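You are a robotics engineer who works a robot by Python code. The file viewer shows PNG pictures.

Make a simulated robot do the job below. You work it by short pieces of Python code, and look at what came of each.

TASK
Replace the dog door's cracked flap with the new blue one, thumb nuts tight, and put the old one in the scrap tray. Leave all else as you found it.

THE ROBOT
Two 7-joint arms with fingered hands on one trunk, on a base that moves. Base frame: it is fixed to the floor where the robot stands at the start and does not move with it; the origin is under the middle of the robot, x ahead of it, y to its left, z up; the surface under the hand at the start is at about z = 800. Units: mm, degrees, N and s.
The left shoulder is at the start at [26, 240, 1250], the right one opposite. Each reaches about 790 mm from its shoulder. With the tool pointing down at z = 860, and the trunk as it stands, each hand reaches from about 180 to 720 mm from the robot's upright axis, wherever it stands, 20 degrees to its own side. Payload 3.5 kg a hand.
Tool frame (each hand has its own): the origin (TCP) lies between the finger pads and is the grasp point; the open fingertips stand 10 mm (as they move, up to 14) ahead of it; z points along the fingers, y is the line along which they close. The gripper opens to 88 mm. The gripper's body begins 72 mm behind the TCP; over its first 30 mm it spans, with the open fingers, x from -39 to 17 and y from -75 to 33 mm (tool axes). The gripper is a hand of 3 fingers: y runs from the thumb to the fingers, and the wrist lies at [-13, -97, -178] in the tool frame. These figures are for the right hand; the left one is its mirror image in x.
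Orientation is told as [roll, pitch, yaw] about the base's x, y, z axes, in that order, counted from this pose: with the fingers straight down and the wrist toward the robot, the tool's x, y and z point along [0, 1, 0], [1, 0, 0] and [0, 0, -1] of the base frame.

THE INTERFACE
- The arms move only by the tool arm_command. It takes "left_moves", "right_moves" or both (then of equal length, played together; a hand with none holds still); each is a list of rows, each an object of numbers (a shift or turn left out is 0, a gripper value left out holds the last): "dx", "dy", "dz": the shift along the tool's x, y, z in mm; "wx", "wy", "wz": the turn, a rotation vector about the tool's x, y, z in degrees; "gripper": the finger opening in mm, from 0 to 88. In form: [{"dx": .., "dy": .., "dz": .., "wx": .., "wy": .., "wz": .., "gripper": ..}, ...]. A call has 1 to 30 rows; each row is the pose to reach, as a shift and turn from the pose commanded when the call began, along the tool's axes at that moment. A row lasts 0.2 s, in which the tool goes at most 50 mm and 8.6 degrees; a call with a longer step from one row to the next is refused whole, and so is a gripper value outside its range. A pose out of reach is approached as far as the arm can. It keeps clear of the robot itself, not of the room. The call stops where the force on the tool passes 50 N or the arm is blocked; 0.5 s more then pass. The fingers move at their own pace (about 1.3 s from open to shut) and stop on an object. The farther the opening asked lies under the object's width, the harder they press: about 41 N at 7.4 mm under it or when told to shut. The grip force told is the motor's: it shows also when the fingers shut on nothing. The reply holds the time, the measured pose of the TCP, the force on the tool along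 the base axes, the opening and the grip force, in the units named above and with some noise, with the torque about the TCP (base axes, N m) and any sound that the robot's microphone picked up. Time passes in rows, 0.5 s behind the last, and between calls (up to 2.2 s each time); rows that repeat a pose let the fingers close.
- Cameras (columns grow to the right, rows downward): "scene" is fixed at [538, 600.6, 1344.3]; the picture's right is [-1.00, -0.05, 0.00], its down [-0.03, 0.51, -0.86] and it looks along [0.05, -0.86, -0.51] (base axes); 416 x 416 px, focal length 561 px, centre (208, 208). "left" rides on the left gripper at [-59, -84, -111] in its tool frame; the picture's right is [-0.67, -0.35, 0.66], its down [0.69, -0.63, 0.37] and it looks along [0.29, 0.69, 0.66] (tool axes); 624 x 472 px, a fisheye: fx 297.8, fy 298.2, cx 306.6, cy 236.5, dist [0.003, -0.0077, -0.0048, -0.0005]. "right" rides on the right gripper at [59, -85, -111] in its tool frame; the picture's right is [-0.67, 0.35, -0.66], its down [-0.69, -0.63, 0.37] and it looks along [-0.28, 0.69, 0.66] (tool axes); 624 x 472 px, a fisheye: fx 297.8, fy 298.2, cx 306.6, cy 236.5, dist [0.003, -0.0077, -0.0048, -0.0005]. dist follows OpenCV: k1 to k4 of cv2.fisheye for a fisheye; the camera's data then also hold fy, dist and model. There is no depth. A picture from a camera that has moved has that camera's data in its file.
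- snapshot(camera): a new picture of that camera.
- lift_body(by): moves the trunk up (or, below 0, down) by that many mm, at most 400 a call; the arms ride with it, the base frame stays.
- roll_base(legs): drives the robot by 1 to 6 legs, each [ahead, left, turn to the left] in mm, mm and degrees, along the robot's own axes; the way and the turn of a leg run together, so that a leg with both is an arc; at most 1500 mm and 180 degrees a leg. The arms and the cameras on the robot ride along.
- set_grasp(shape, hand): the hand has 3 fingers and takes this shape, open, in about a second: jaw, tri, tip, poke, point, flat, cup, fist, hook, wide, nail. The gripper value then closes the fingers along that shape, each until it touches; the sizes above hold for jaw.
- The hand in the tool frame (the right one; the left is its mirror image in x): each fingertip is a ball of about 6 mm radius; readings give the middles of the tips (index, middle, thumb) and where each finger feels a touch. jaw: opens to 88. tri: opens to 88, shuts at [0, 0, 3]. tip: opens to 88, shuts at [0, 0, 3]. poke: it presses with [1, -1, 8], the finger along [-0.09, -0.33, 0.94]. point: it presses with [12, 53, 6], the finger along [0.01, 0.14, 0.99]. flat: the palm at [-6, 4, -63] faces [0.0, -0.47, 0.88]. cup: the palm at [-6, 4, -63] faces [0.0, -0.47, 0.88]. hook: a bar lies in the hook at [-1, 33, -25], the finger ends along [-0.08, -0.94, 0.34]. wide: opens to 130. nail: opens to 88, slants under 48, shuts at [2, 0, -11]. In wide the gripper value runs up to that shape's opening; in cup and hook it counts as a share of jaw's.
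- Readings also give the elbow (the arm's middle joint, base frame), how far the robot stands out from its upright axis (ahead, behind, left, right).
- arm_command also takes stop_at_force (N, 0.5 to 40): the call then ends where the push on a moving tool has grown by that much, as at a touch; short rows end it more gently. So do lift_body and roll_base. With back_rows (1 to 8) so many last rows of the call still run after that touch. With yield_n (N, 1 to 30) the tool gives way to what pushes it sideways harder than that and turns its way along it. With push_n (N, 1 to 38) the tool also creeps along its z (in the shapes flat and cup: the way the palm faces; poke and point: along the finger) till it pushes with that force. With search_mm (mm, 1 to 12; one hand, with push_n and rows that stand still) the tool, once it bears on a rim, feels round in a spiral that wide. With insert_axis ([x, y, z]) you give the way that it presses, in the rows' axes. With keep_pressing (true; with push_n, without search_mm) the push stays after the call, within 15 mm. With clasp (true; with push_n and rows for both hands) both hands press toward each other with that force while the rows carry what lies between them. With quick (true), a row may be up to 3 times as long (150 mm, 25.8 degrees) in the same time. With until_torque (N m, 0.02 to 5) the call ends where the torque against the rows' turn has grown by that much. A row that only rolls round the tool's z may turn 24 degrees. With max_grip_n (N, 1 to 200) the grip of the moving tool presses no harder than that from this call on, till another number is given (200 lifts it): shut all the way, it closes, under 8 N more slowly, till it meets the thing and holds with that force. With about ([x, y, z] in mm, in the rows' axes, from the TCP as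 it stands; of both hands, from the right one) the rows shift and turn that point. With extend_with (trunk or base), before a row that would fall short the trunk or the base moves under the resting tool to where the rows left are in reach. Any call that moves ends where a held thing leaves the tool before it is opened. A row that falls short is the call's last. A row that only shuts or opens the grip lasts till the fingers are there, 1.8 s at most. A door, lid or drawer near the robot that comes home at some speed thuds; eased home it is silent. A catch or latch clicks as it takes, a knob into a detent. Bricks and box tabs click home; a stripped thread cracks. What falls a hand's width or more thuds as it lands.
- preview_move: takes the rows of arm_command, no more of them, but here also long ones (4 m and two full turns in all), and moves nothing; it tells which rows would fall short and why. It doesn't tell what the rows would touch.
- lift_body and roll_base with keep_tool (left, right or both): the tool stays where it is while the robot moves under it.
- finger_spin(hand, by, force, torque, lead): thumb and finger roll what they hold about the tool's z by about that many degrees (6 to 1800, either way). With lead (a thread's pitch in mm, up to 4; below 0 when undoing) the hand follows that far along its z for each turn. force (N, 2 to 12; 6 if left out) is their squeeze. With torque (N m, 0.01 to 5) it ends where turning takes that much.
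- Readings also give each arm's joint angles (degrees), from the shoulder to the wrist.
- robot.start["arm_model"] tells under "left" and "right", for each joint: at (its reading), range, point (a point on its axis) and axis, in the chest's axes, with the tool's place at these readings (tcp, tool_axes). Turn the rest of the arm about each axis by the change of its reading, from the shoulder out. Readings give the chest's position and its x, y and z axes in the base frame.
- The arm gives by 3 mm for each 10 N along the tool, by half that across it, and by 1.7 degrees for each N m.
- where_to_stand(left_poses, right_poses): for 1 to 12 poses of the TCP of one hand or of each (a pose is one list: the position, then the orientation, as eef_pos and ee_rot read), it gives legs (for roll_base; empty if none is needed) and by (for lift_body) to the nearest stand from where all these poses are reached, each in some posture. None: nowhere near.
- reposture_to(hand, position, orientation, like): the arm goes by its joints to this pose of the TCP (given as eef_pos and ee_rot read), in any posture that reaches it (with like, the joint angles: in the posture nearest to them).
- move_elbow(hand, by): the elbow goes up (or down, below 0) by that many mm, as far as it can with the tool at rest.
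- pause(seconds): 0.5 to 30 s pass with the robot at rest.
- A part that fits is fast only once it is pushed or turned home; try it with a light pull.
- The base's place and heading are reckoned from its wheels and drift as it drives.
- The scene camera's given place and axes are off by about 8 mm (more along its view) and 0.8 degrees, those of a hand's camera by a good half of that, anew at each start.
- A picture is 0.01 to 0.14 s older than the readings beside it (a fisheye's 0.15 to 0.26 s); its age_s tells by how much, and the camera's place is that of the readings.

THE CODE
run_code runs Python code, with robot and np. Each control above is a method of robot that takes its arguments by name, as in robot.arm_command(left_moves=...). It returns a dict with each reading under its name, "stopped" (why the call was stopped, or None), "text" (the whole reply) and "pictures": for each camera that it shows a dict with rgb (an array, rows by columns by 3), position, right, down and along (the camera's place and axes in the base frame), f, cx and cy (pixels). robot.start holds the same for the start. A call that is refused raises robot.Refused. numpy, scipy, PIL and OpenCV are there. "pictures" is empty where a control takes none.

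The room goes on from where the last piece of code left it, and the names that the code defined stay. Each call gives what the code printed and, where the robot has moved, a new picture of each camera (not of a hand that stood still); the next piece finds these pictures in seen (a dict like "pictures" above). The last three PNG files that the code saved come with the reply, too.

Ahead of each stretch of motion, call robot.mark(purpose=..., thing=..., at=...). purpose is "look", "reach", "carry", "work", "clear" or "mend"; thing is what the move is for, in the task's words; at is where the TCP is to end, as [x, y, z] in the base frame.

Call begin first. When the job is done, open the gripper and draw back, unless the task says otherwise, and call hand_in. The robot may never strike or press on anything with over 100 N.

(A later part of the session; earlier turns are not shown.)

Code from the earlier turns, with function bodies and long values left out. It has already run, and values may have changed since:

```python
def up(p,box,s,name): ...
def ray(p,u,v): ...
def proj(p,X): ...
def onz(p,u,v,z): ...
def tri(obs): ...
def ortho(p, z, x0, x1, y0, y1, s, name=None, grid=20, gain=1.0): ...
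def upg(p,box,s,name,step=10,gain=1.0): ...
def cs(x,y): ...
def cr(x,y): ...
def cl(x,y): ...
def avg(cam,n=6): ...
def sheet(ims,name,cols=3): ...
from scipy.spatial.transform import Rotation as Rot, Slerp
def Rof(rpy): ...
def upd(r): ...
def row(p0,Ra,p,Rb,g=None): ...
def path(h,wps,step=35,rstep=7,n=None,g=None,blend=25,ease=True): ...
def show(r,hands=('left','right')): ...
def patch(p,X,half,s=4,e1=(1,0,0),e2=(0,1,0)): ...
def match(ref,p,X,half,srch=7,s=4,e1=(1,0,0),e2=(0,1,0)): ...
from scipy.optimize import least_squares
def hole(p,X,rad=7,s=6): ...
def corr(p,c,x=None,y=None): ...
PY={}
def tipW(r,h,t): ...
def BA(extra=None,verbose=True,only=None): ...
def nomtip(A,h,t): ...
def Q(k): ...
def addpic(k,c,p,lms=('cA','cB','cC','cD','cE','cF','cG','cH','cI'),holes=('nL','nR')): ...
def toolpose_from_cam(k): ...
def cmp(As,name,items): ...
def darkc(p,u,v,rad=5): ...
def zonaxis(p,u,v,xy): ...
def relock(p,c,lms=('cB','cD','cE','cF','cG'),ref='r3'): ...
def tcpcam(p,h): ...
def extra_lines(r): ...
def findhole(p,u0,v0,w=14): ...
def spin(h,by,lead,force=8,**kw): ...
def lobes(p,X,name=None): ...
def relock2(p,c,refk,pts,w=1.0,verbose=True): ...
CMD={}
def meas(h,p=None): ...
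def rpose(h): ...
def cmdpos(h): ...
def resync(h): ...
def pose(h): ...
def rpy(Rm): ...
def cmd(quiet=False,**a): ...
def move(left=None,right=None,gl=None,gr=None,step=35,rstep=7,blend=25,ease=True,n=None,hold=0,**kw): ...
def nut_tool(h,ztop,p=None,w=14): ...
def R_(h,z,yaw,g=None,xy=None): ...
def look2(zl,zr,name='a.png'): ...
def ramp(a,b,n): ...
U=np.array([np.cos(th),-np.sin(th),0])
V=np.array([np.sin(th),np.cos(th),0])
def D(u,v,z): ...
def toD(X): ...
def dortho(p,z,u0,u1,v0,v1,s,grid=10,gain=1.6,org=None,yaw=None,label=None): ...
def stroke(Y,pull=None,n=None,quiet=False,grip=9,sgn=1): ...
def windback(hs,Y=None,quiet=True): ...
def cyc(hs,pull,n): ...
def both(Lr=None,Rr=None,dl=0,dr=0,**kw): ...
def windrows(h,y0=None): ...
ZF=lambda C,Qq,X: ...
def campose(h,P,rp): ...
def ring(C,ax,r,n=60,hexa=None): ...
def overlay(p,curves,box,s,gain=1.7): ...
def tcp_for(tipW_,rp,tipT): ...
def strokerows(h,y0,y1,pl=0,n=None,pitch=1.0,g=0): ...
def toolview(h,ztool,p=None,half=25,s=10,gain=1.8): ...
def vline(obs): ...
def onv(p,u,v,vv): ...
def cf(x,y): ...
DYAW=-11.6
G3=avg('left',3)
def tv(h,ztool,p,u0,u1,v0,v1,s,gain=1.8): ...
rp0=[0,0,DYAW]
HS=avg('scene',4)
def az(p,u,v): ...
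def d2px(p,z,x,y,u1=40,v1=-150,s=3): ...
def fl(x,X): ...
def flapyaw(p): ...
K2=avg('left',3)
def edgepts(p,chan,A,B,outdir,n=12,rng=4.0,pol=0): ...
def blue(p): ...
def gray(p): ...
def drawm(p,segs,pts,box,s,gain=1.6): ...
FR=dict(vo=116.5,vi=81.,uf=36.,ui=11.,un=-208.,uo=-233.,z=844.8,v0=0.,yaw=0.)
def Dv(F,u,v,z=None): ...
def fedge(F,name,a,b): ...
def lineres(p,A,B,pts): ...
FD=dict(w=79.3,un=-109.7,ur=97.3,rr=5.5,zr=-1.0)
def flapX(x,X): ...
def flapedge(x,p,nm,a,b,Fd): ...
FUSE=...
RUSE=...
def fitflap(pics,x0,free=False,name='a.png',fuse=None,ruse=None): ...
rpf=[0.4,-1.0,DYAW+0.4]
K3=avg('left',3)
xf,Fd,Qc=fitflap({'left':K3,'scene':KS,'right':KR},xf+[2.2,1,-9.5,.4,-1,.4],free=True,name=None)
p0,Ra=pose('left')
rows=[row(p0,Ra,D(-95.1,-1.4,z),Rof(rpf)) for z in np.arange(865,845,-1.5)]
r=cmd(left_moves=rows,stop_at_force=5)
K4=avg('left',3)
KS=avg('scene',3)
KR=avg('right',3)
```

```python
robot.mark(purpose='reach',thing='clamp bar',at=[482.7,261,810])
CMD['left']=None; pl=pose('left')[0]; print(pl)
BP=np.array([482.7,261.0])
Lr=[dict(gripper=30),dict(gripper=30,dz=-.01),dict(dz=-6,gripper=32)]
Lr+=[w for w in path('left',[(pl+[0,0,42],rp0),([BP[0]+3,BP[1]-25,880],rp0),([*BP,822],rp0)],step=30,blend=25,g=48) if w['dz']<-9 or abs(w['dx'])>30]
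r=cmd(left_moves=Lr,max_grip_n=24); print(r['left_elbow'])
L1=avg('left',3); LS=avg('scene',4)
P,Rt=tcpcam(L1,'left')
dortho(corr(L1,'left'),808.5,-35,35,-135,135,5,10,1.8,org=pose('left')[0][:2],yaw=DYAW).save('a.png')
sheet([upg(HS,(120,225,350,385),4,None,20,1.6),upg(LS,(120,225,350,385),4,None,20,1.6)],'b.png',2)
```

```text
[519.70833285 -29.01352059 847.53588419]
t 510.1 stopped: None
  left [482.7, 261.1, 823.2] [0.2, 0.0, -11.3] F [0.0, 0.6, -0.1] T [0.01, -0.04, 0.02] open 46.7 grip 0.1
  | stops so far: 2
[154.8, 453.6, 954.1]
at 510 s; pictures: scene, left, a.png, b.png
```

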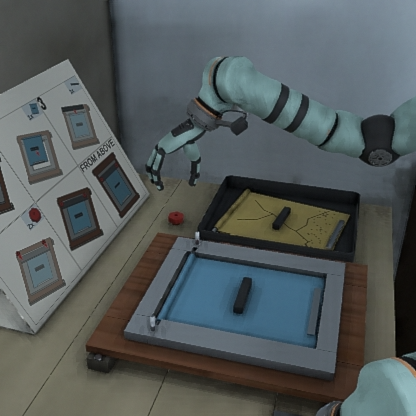

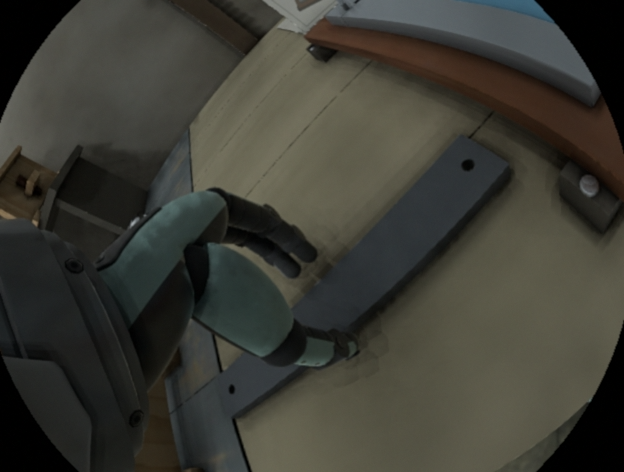

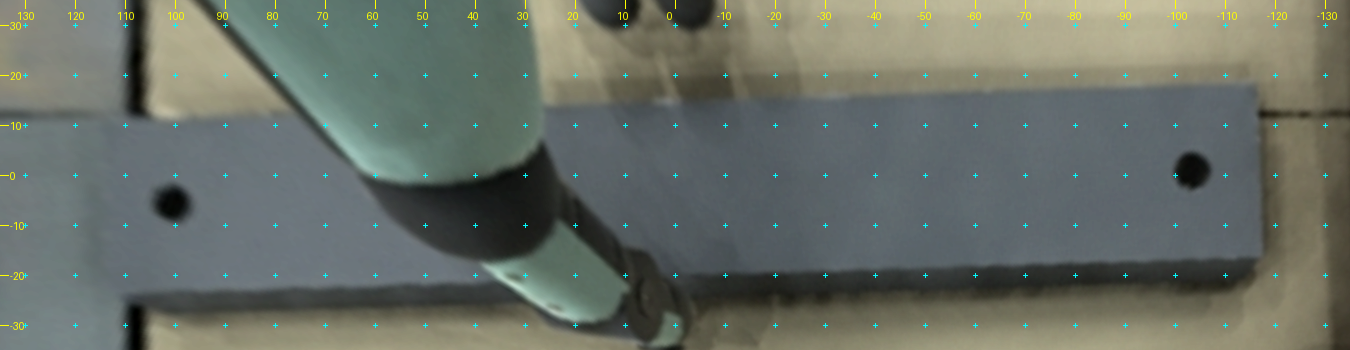

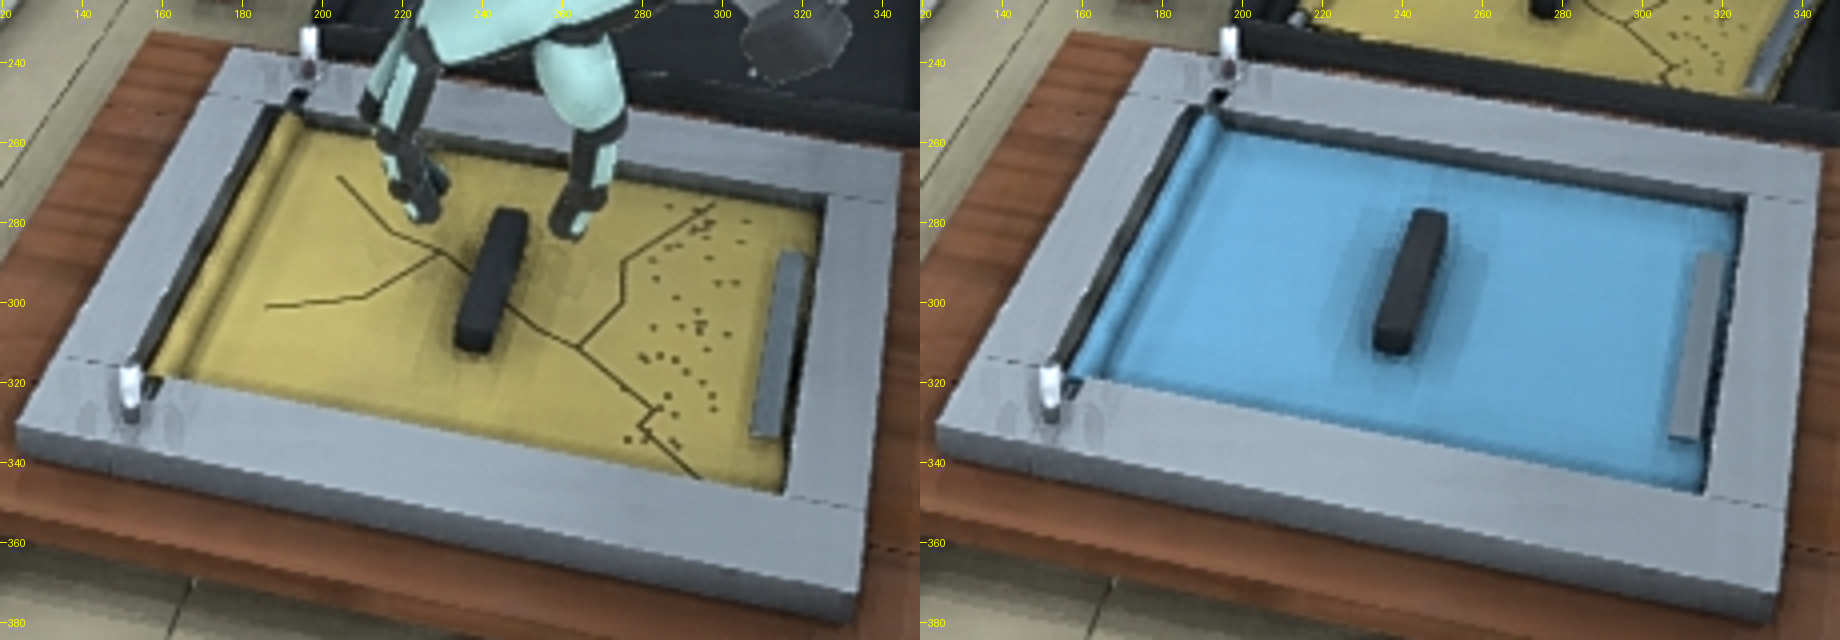

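```python
rpB=[0,0,DYAW+1.8]; c=np.array([*pose('left')[0][:2],0])-1.0*U-1.2*V
p0,Ra=pose('left')
r=cmd(left_moves=[row(p0,Ra,[c[0],c[1],z],Rof(rpB)) for z in (819,816,814,812.5,811,809.5,808,806.5)],stop_at_force=3)
r=cmd(left_moves=[dict(dx=0.)]*3+[dict(gripper=0)]*4,push_n=3,max_grip_n=24); print(r['left_fingertips'])
robot.mark(purpose='carry',thing='clamp bar',at=D(0,0,855).round().tolist())
L2=avg('left',2)
r=cmd(left_moves=[dict(dz=-d) for d in (1.5,4,7,10,12,12)])
L3=avg('left',2); sheet([tv('left',1.5,G,-35,35,-135,135,5) for G in (G3,L2,L3)],'a.png',1)
```

```text
t 512.7 stopped: stopped in row 8 (left hand): the force on the tool changed by as much as was asked; the commanded pose now lies on the row's line, as far along as the tool got
  left [482.0, 259.3, 809.1] [0.3, 0.0, -9.9] F [0.0, 0.7, 2.9] T [-0.05, -0.07, 0.03] open 46.7 grip 0.1
  | left_touch: [[-8.8, 31.2, 9.7], [6.1, 29.3, 9.8], -]
  | stops so far: 2
  | stopped in row 8 (left hand): the force on the tool changed by as much as was asked; the commanded pose now lies on the row's line, as far along as the tool got
t 514.9 stopped: None
  left [481.6, 259.0, 809.2] [0.2, 0.0, -9.9] F [0.68, -0.24, 2.48] T [-0.04, -0.04, 0.03] open 27.8 grip 24.2
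  | left_touch: [[-5.5, 18.5, 4.2], [9.2, 16.8, 3.1], [0.1, -18.4, 1.7]]
  | stops so far: 2
[[-3.7, 20.1, 2.3], [9.5, 21.5, 3.2], [0.1, -22.6, 2.4]]
t 516.3 stopped: None
  left [481.8, 260.4, 821.5] [0.3, 0.1, -9.8] F [0.3, 0.3, -0.4] T [-0.01, 0.02, 0.01] open 26.1 grip 24.1
  | left_touch: [[-3.9, 17.0, 3.0], [8.3, 16.9, 2.5], [-0.6, -18.4, 1.9]]
  | stops so far: 2
at 516 s; pictures: scene, left, a.png
```

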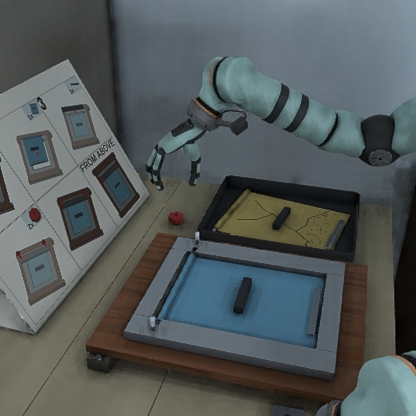

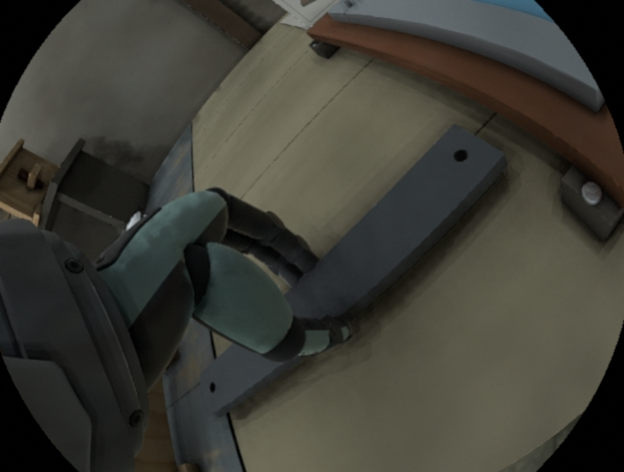

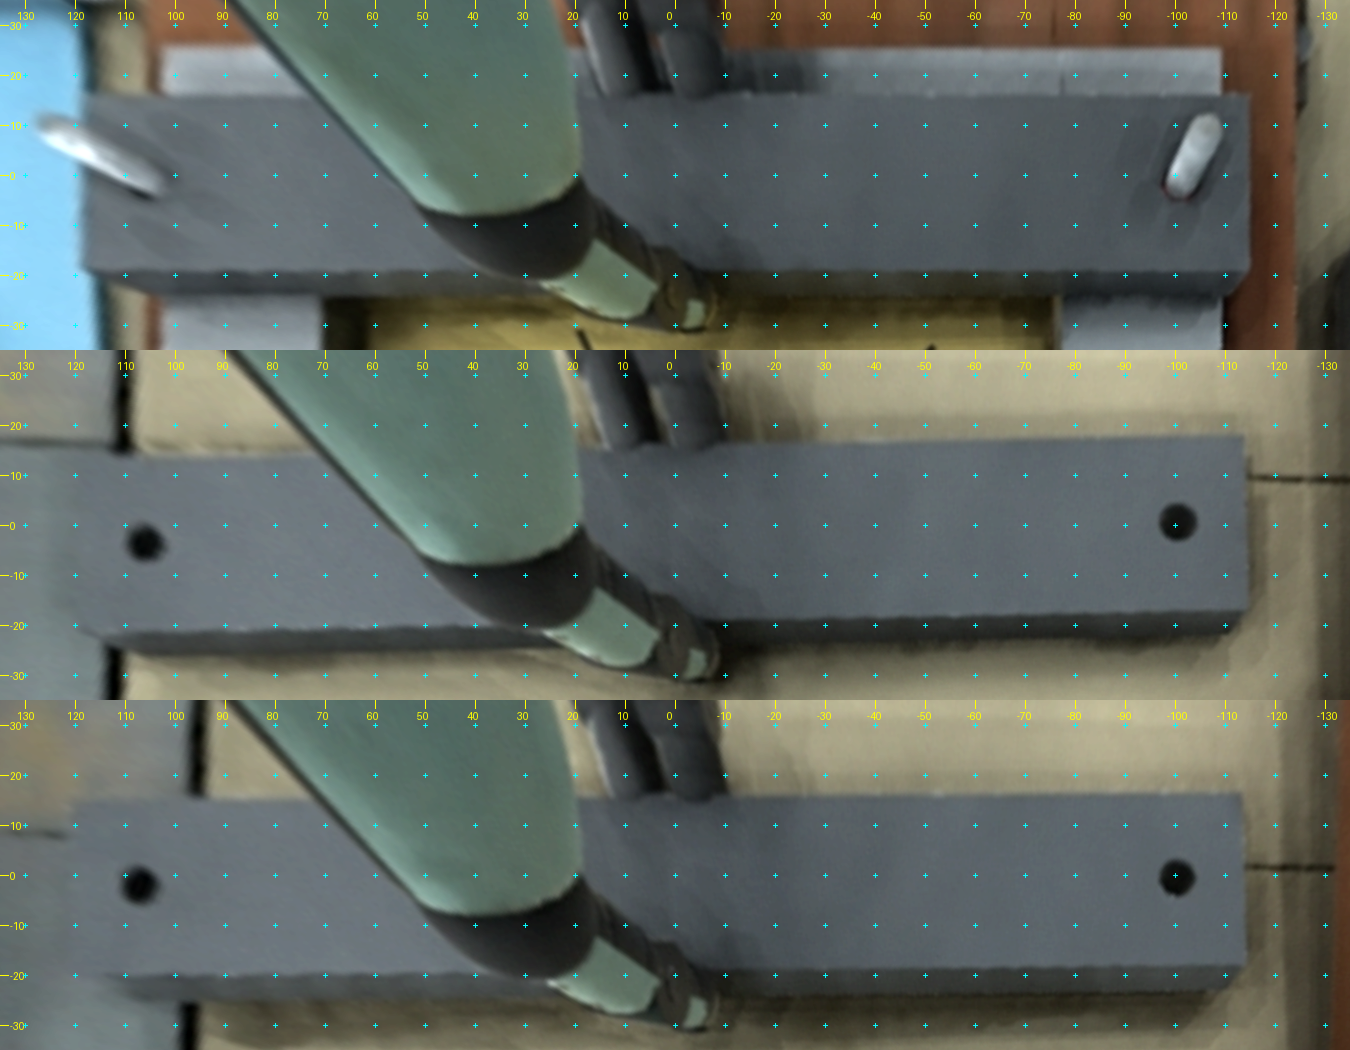

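```python
pl=pose('left')[0]; rpB=[0,0,DYAW-0.3]
r=move(left=[([pl[0],pl[1],893],rpB),(D(0.8,-2.5,898),rpB),(D(0.8,-2.5,883),rpB)],step=24,blend=25,hold=2); print(r['left_elbow'],r['left_fingertips'])
M1=avg('left',4); MS=avg('scene',4); MR=avg('right',4)
sheet([tv('left',1.5,G,-35,35,-135,135,5) for G in (L3,M1)],'a.png',1)
sheet([upg(MR,(30,70,150,190),6,None,10,1.8),upg(MS,(125,215,235,345),6,None,10,1.7)],'b.png',2)
```

```text
t 522.1 stopped: None
  left [615.0, -48.6, 882.4] [0.2, 0.2, -11.6] F [0.11, -0.07, -1.09] T [0.01, 0.0, -0.03] open 26.0 grip 24.3
  | left_touch: [[-3.6, 17.5, 2.1], [8.7, 17.1, 2.8], [-0.4, -19.5, 2.4]]
  | stops so far: 2
[336.5, 202.9, 1017.2] [[-3.7, 20.1, 2.3], [9.5, 21.5, 3.2], [0.1, -22.6, 2.4]]
at 522 s; pictures: scene, left, a.png, b.png
```

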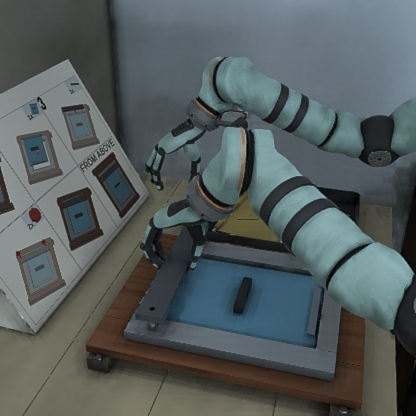

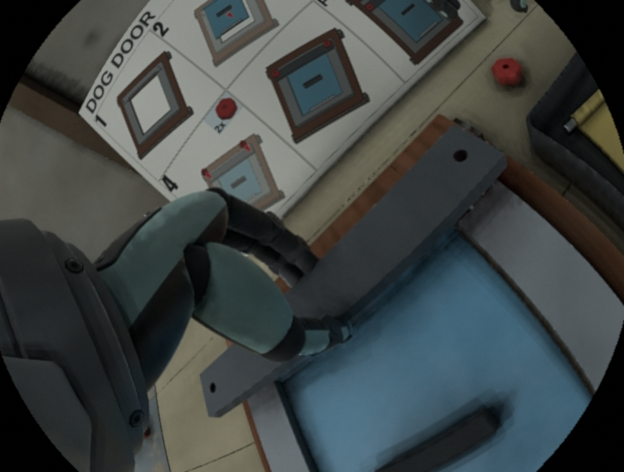

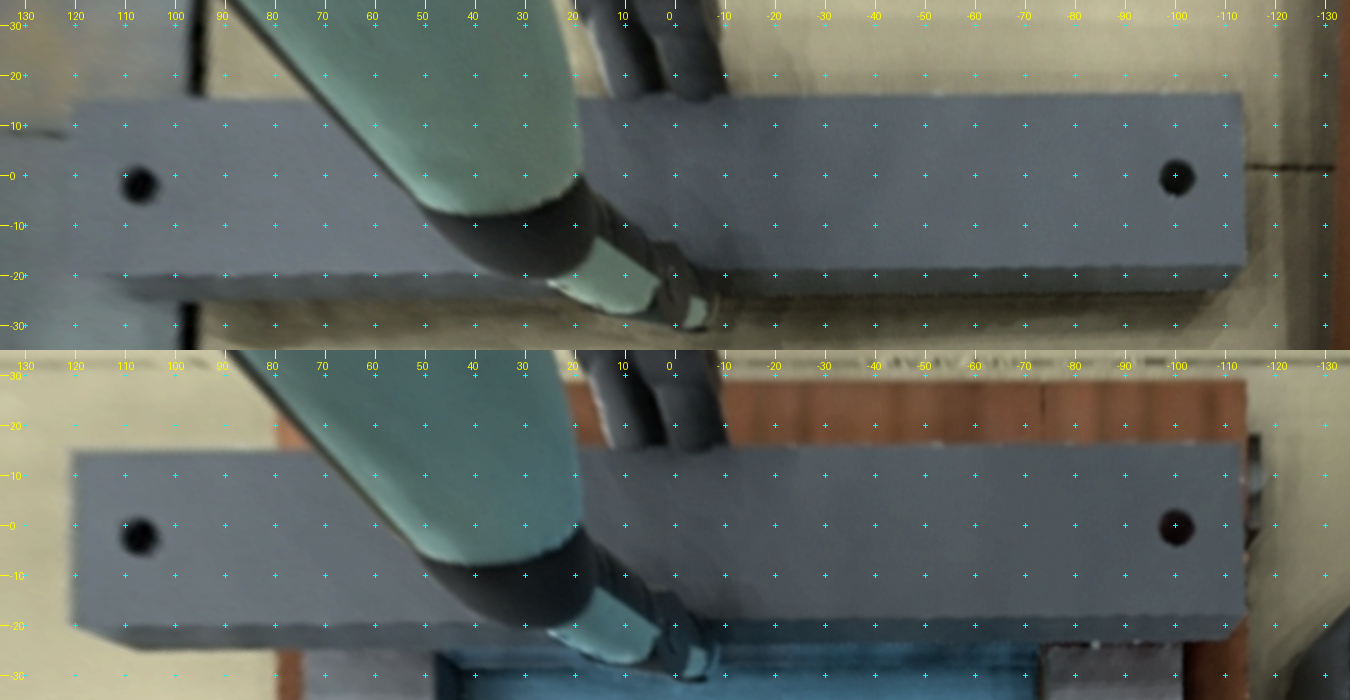

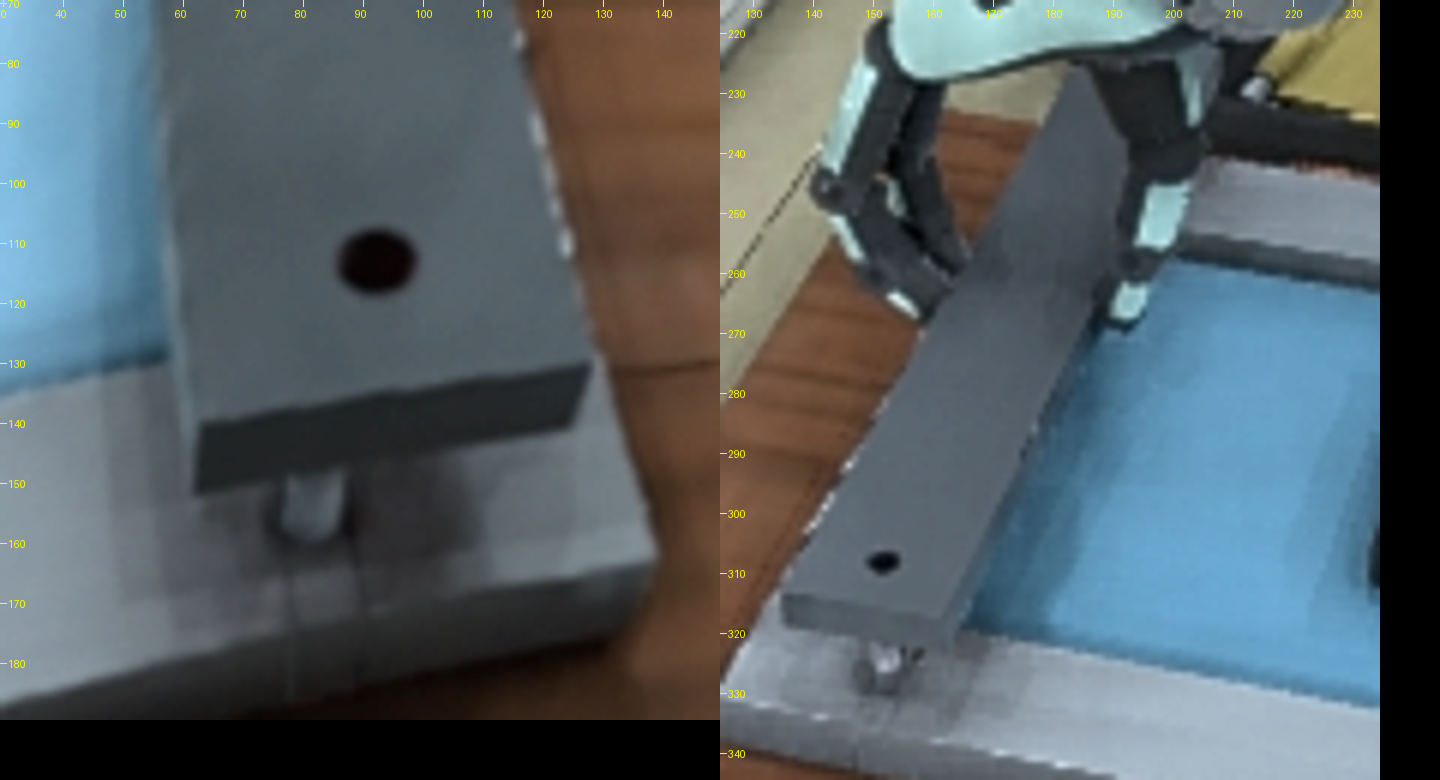

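```python
import inspect
a=upg(M1,(150,100,520,440),2.6,None,20,1.6); a.save('a.png')
b=upg(MR,(20,60,200,220),5,None,10,1.6); b.save('b.png')
c=upg(MS,(110,150,230,350),5,None,10,1.4); c.save('c.png')
```

```text
at 522 s; pictures: a.png, b.png, c.png
```

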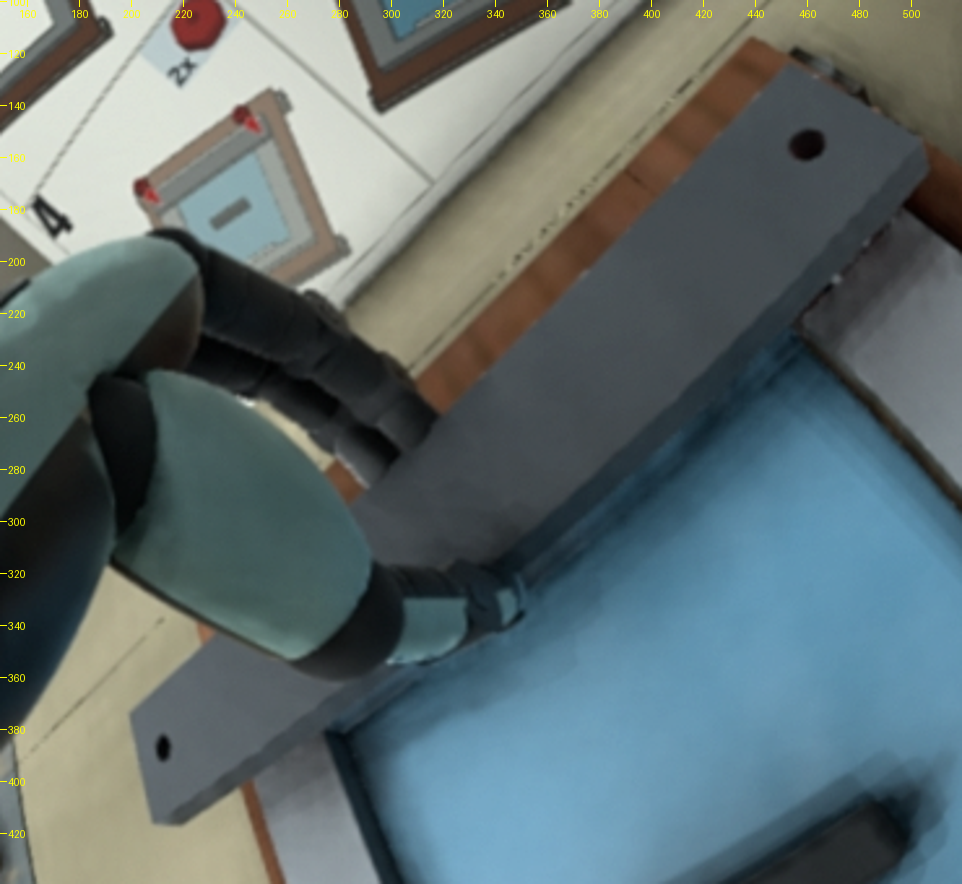

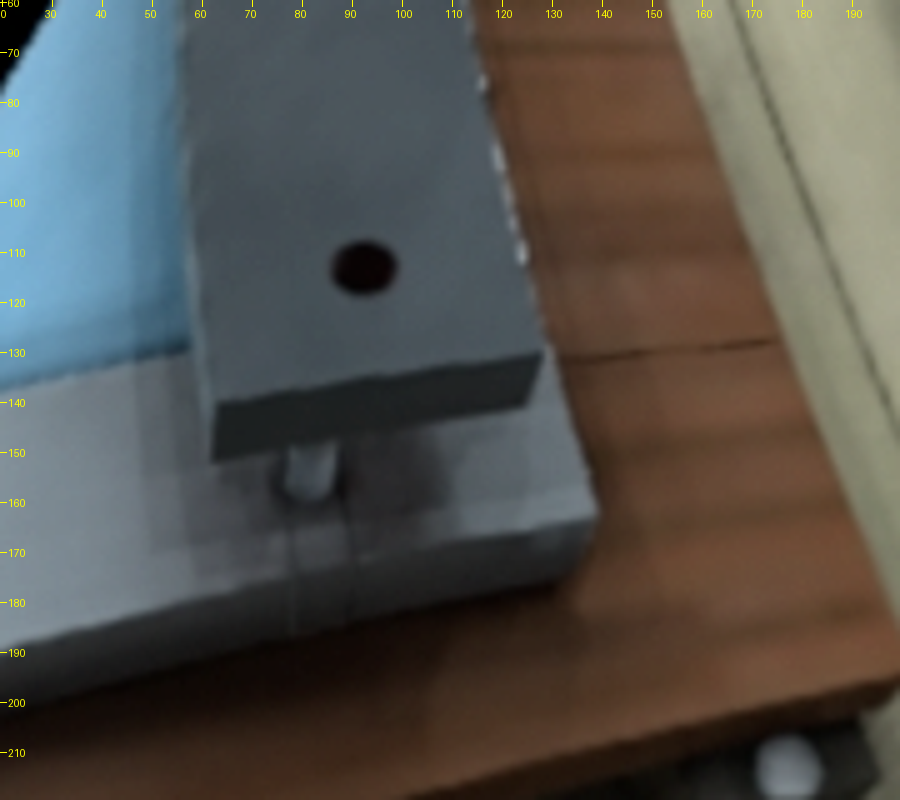

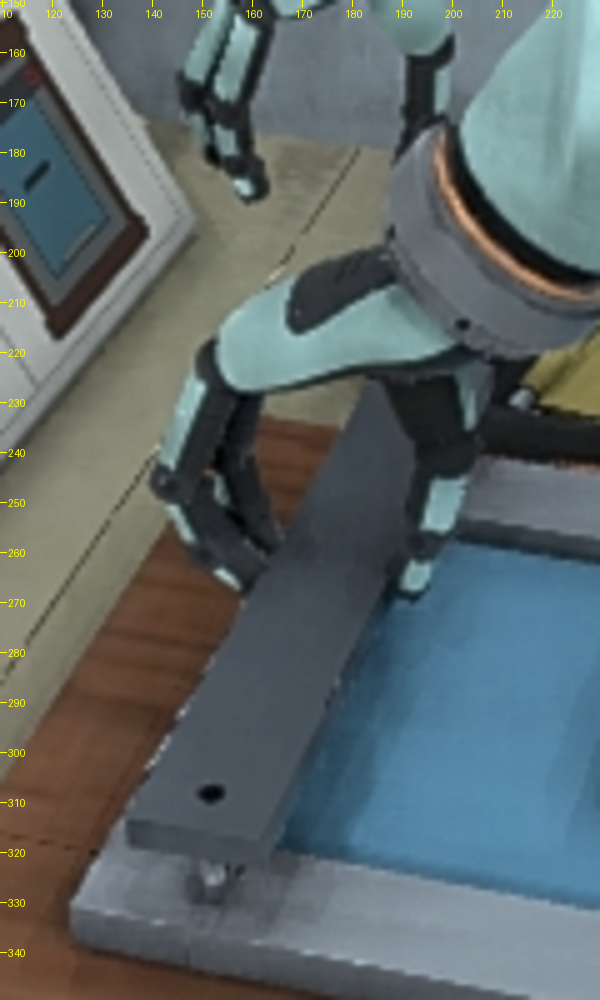

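```python
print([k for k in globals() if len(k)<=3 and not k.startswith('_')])
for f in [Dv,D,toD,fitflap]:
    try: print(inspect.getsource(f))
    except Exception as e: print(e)
print(M1['position'],MR['position'],MS['position'])
hRr=darkc(MR,92.2,113,8); hRl=darkc(M1,460,155,8); hLl=darkc(M1,212,387,6); hLs=darkc(MS,151.6,308.1,4)
print(hRr,hRl,hLl,hLs)
XR,r1=tri([(MR,*hRr),(M1,*hRl)]); XL,r2=tri([(MS,*hLs),(M1,*hLl)])
print(XR,r1,toD(XR)); print(XL,r2,toD(XL)); print(np.linalg.norm(XR-XL))
print('stud top R',onz(MR,85.3,130.4,867.5),toD(onz(MR,85.3,130.4,867.5)))
```

```text
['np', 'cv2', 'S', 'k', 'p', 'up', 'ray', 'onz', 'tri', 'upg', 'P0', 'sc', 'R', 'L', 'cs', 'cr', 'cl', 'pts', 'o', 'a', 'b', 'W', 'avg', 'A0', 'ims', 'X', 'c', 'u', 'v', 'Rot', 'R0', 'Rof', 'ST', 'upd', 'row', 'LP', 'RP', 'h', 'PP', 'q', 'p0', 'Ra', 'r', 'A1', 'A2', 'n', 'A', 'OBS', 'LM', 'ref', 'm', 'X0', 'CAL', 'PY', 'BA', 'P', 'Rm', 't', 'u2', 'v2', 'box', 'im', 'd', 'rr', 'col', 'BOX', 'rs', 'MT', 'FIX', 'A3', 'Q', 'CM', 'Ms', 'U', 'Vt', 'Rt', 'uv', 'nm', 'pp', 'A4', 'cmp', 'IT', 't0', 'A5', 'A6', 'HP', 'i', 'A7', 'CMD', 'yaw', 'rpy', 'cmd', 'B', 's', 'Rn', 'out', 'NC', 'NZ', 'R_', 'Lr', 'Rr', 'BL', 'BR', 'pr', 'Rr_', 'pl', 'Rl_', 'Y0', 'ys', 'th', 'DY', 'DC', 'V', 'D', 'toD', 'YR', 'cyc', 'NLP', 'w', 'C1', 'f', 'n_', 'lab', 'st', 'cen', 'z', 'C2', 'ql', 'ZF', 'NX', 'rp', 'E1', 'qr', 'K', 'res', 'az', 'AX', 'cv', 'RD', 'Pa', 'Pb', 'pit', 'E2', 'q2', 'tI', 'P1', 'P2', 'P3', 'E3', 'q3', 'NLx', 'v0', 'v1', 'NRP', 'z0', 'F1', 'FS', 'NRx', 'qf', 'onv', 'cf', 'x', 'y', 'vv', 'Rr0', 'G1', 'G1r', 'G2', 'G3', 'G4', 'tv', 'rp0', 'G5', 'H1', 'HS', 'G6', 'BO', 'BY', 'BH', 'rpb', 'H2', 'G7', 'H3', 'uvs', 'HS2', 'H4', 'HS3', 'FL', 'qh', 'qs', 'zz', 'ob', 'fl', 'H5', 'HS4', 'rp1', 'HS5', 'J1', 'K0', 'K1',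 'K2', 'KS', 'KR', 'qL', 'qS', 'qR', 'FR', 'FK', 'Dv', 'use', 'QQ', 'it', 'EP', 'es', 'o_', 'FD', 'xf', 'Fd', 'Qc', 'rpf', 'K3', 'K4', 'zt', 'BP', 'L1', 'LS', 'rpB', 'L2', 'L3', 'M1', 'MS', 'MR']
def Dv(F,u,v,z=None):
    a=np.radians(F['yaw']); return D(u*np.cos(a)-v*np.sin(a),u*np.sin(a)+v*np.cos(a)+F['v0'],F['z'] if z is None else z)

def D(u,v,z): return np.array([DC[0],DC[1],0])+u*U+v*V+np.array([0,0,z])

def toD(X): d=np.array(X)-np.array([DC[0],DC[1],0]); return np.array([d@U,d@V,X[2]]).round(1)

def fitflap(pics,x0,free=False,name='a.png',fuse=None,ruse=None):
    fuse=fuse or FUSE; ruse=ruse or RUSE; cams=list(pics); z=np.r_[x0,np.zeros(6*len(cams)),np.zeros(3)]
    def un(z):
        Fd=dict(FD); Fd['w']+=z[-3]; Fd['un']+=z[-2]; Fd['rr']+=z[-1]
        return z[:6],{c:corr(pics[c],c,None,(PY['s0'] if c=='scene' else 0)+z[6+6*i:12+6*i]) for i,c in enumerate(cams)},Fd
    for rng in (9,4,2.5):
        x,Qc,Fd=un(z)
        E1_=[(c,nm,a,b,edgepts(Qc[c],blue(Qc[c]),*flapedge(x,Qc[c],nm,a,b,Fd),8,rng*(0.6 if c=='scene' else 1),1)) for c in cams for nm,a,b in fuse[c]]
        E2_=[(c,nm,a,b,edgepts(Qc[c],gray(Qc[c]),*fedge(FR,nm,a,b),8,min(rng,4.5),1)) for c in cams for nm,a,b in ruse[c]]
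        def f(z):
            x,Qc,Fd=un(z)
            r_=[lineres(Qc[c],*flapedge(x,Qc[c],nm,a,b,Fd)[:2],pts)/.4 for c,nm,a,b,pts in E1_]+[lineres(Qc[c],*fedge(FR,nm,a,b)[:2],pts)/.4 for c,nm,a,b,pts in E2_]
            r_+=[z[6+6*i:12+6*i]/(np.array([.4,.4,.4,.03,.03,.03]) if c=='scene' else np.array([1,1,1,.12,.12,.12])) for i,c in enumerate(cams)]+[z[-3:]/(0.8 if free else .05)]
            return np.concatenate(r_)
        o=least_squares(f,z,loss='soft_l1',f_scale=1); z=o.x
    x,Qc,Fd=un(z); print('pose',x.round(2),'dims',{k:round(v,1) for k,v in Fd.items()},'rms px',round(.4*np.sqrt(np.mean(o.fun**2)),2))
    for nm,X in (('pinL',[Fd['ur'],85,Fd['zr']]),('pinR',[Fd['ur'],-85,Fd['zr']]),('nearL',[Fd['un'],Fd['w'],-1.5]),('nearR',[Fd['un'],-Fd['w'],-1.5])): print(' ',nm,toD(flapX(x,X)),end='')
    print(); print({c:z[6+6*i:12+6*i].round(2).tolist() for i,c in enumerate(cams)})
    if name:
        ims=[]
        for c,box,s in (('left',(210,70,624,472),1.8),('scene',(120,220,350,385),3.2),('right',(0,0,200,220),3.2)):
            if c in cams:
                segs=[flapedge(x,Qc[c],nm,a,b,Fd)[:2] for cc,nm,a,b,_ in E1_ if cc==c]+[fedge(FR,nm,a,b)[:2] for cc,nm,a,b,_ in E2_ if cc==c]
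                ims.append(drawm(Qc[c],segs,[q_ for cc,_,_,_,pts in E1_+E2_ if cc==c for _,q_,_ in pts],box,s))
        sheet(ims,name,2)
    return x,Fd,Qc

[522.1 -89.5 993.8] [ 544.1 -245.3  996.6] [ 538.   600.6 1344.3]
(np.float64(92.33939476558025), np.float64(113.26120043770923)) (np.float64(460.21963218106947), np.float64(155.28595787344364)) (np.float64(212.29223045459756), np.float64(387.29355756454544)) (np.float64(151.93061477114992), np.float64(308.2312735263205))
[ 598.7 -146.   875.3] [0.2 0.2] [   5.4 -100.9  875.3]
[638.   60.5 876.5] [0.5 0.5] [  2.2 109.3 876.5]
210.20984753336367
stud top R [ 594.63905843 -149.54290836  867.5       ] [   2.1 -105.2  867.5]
at 522 s; pictures: none, as the robot has not moved
```

```python
print(RUSE)
def relock(p,c,use,name=None,box=None,s=3):
    y=np.zeros(6); base=PY['s0'] if c=='scene' else 0
    for rng in (4.5,3):
        q=corr(p,c,None,base+y)
        E=[(nm,a,b,edgepts(q,gray(q),*fedge(FR,nm,a,b),8,rng,pol)) for nm,a,b,pol in use]
        def f(y):
            q=corr(p,c,None,base+y)
            return np.concatenate([lineres(q,*fedge(FR,nm,a,b)[:2],pts)/.4 for nm,a,b,pts in E]+[y/(np.array([.4,.4,.4,.03,.03,.03]) if c=='scene' else np.array([1,1,1,.12,.12,.12]))])
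        o=least_squares(f,y,loss='soft_l1'); y=o.x
    q=corr(p,c,None,base+y); print(c,y.round(2),'n',[(nm,len(pts),np.round(np.mean(lineres(q,*fedge(FR,nm,a,b)[:2],pts)),2) if pts else None) for nm,a,b,pts in E])
    im=drawm(q,[fedge(FR,nm,a,b)[:2] for nm,a,b,_ in E],[q_ for _,_,_,pts in E for _,q_,_ in pts],box,s) if box else None
    return q,im
qL,iL_=relock(M1,'left',[('iR',-170,-25,1),('iL',-120,-30,1),('oL',-120,-30,1),('oR',-150,-40,1)],box=(150,100,624,472),s=1.6)
qS,iS_=relock(MS,'scene',[('oL',-220,30,1),('iL',-200,-25,1),('oF',95,112,1),('iR',-200,-60,1)],box=(110,220,350,385),s=3.2)
qR,iR_=relock(MR,'right',[('oR',-50,30,1),('oF',-113,-95,1),('iR',-55,-25,1)],box=(0,0,200,220),s=3.2)
sheet([iL_,iS_,iR_],'a.png',2)
XR,r1=tri([(qR,*hRr),(qL,*hRl)]); XL,r2=tri([(qS,*hLs),(qL,*hLl)])
print(XR,r1,toD(XR)); print(XL,r2,toD(XL)); print(np.linalg.norm(XR-XL))
print('stud top R',toD(onz(qR,85.3,130.4,867.5)),'base',toD(onz(qR,81.5,155,844.3)))
```

```text
{'left': [('oR', -130, 20), ('oF', -100, -20), ('oL', -150, -70)], 'scene': [('oL', -220, 25), ('iL', -200, -20), ('oF', -100, 100), ('oN', -60, 100)], 'right': [('oR', -45, 30), ('oF', -110, 40), ('iF', -70, 40)]}
left [ 0.12  0.72  0.06  0.01 -0.01  0.03] n [('iR', 5, np.float64(-0.06)), ('iL', 4, np.float64(-0.06)), ('oL', 3, np.float64(-0.06)), ('oR', 4, np.float64(-0.05))]
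scene [-0.1  -0.13 -0.02  0.    0.   -0.  ] n [('oL', 8, np.float64(0.09)), ('iL', 8, np.float64(-0.08)), ('oF', 8, np.float64(0.01)), ('iR', 8, np.float64(-0.07))]
right [-0.2  -1.43  1.3   0.03  0.01 -0.02] n [('oR', 8, np.float64(-0.11)), ('oF', 8, np.float64(0.0)), ('iR', 7, np.float64(-0.12))]
[ 596.1 -146.8  879. ] [0.1 0.1] [   3.  -102.2  879. ]
[634.2  56.8 881.5] [0.3 0.3] [-8.000e-01  1.049e+02  8.815e+02]
207.14926985147693
stud top R [ 4.000e-01 -1.035e+02  8.675e+02] base [ 5.000e-01 -1.027e+02  8.443e+02]
at 522 s; pictures: a.png
```

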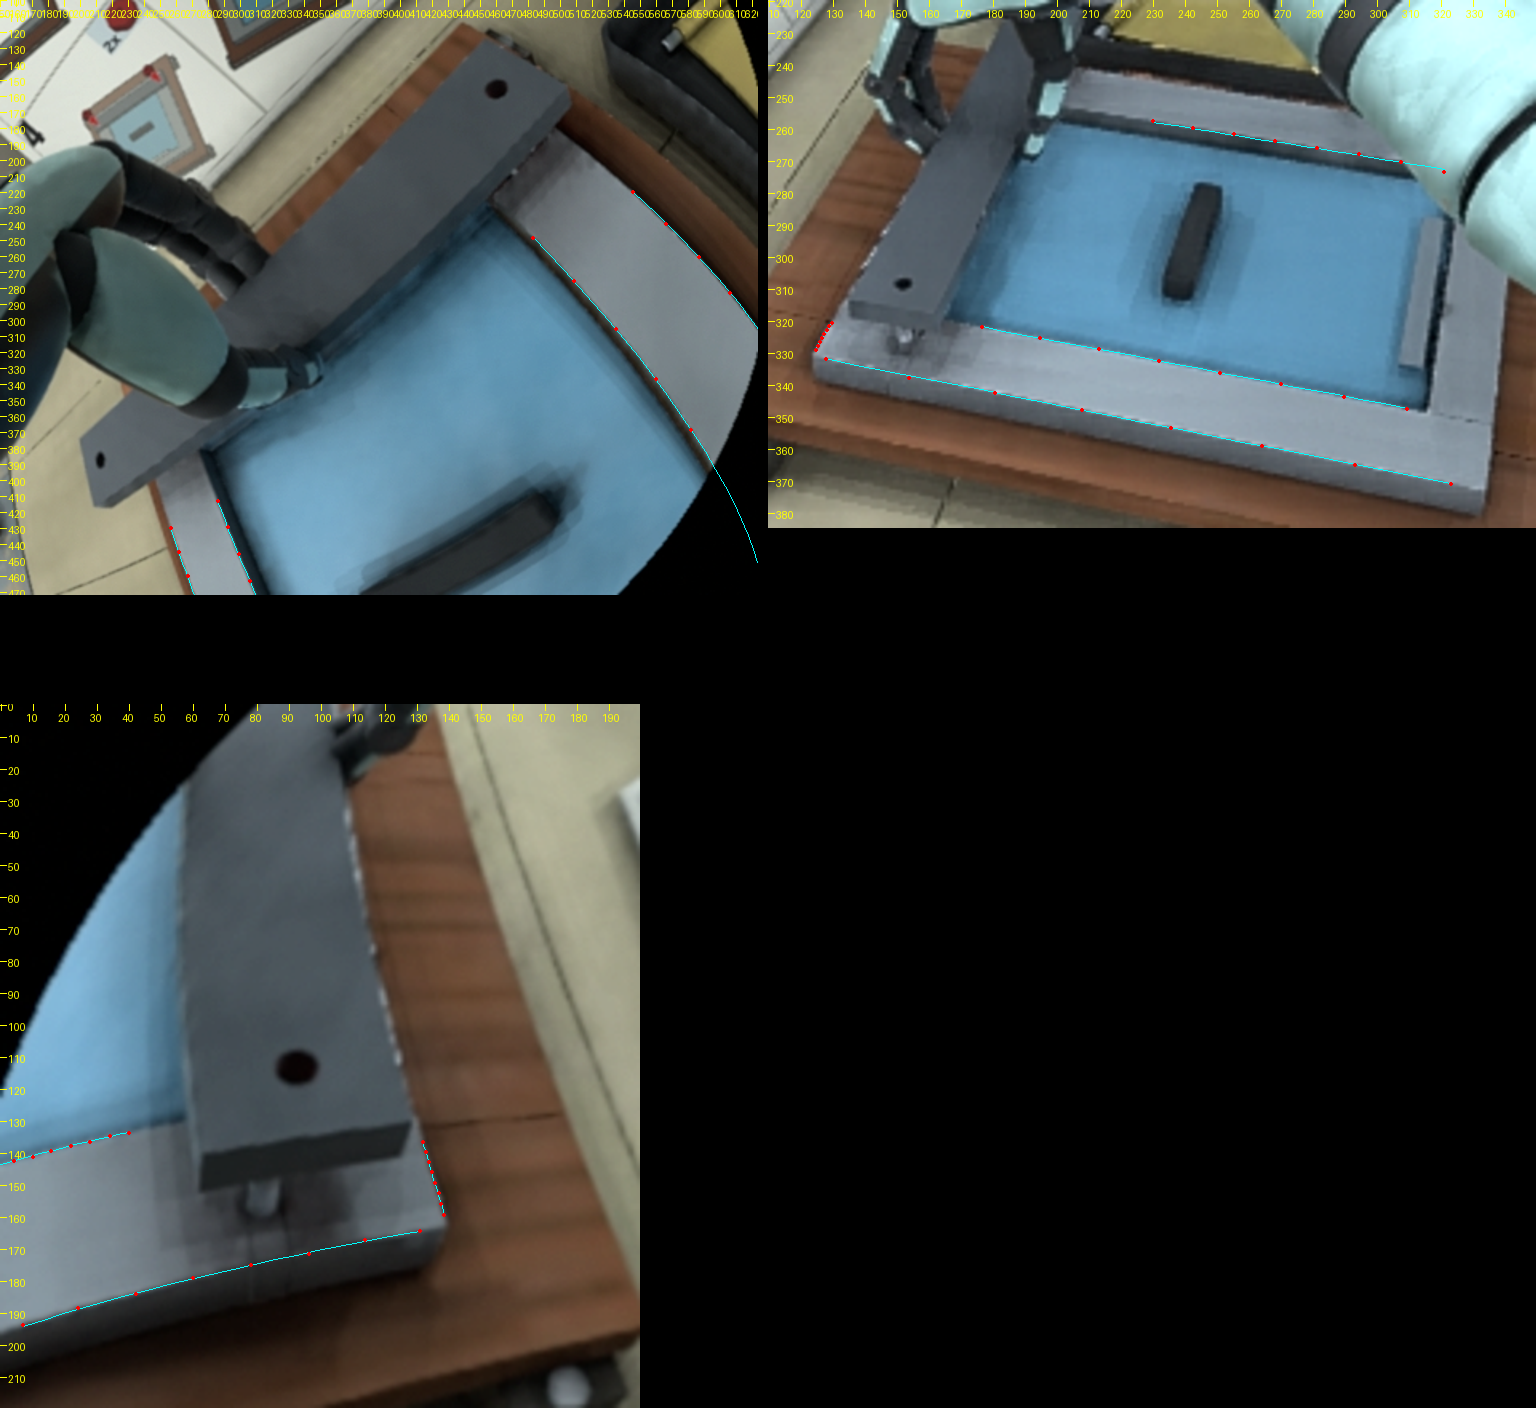

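```python
np.set_printoptions(suppress=True)
sL=D(-0.3,104,867.5); sR=D(0.4,-103.5,867.5)
def studc(s): return [ring(s,[0,0,1],3),ring(s-[0,0,23.2],[0,0,1],3)]
qK=corr(KS,'scene',None,PY['s0'])
ims=[overlay(qK,studc(sL),(135,300,170,340),14,1.3),overlay(qS,studc(sL)+[ring(XL,[0,0,1],3.75)],(135,300,170,340),14,1.3),overlay(qR,studc(sR)+[ring(XR,[0,0,1],3.75)],(60,100,110,165),9,1.8)]
sheet(ims,'a.png',3)
print(proj(qK,sL))
```

```text
[152.20107644 316.04918044]
at 522 s; pictures: a.png
```

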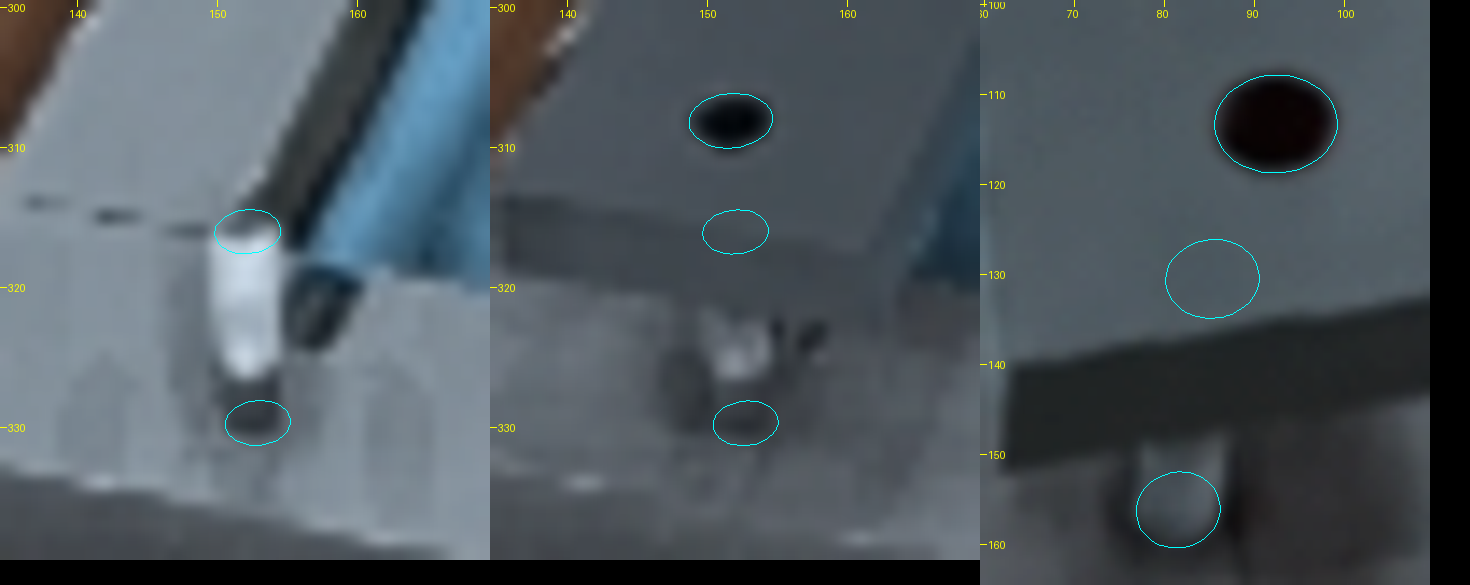

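```python
p0,Ra=pose('left')
Rb=Rot.from_rotvec(-0.94*np.array([0,0,1.]),degrees=True).as_matrix()@Rot.from_rotvec(-0.5*U,degrees=True).as_matrix()@Ra
pt=p0-0.9*U-1.05*V+np.array([0,0,-1.0])
robot.mark(purpose='carry',thing='clamp bar',at=[float(pt[0]),float(pt[1]),855.0])
w=row(p0,Ra,pt,Rb); w2={k:v/2 for k,v in w.items()}
r=cmd(left_moves=[w2,w])
def barcheck(pr=(88,114),pl=(460,155),pl2=(212,387),ps=(152,309)):
    global M1,MS,MR,qL,qS,qR
    M1=avg('left',4); MS=avg('scene',4); MR=avg('right',4)
    qL,_=relock(M1,'left',[('iR',-170,-25,1),('iL',-120,-30,1),('oL',-120,-30,1),('oR',-150,-40,1)])
    qS,_=relock(MS,'scene',[('oL',-220,30,1),('iL',-200,-25,1),('oF',95,112,1),('iR',-200,-60,1)])
    qR,_=relock(MR,'right',[('oR',-50,30,1),('oF',-113,-95,1),('iR',-55,-25,1)])
    a=darkc(MR,*pr,8); b=darkc(M1,*pl,8); c=darkc(M1,*pl2,6); d=darkc(MS,*ps,4); print(np.round([a,b,c,d],1).tolist())
    XR,r1=tri([(qR,*a),(qL,*b)]); XL,r2=tri([(qS,*d),(qL,*c)]); print('R',toD(XR),r1,'L',toD(XL),r2)
    sheet([overlay(qS,studc(sL)+[ring(XL,[0,0,1],3.75)],(135,300,170,340),14,1.3),overlay(qR,studc(sR)+[ring(XR,[0,0,1],3.75)],(60,100,110,165),9,1.8)],'a.png',2)
barcheck()
```

```text
t 522.8 stopped: None
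  left [615.9, -49.0, 880.5] [-0.5, 0.2, -12.4] F [0.3, -0.4, -1.8] T [0.0, -0.06, 0.04] open 26.0 grip 23.8
  | left_touch: [[-3.2, 17.9, 2.9], [8.9, 17.0, 3.9], [0.3, -19.1, 1.5]]
  | stops so far: 2
left [ 0.02  0.09  0.97  0.07 -0.02  0.16] n [('iR', 5, np.float64(0.01)), ('iL', 4, np.float64(-0.08)), ('oL', 3, np.float64(-0.18)), ('oR', 4, np.float64(0.02))]
scene [-0.1  -0.14 -0.02  0.    0.   -0.  ] n [('oL', 8, np.float64(0.14)), ('iL', 8, np.float64(-0.09)), ('oF', 8, np.float64(0.01)), ('iR', 8, np.float64(-0.03))]
right [-0.25 -1.46  1.34  0.03  0.01 -0.02] n [('oR', 8, np.float64(-0.13)), ('oF', 8, np.float64(-0.0)), ('iR', 7, np.float64(-0.12))]
[[90.6, 113.5], [460.1, 155.1], [212.5, 387.4], [151.3, 309.1]]
R [   1.4 -102.7  879. ] [0.6 0.6] L [ -0.7 105.2 879.7] [0.5 0.5]
at 523 s; pictures: scene, a.png
```

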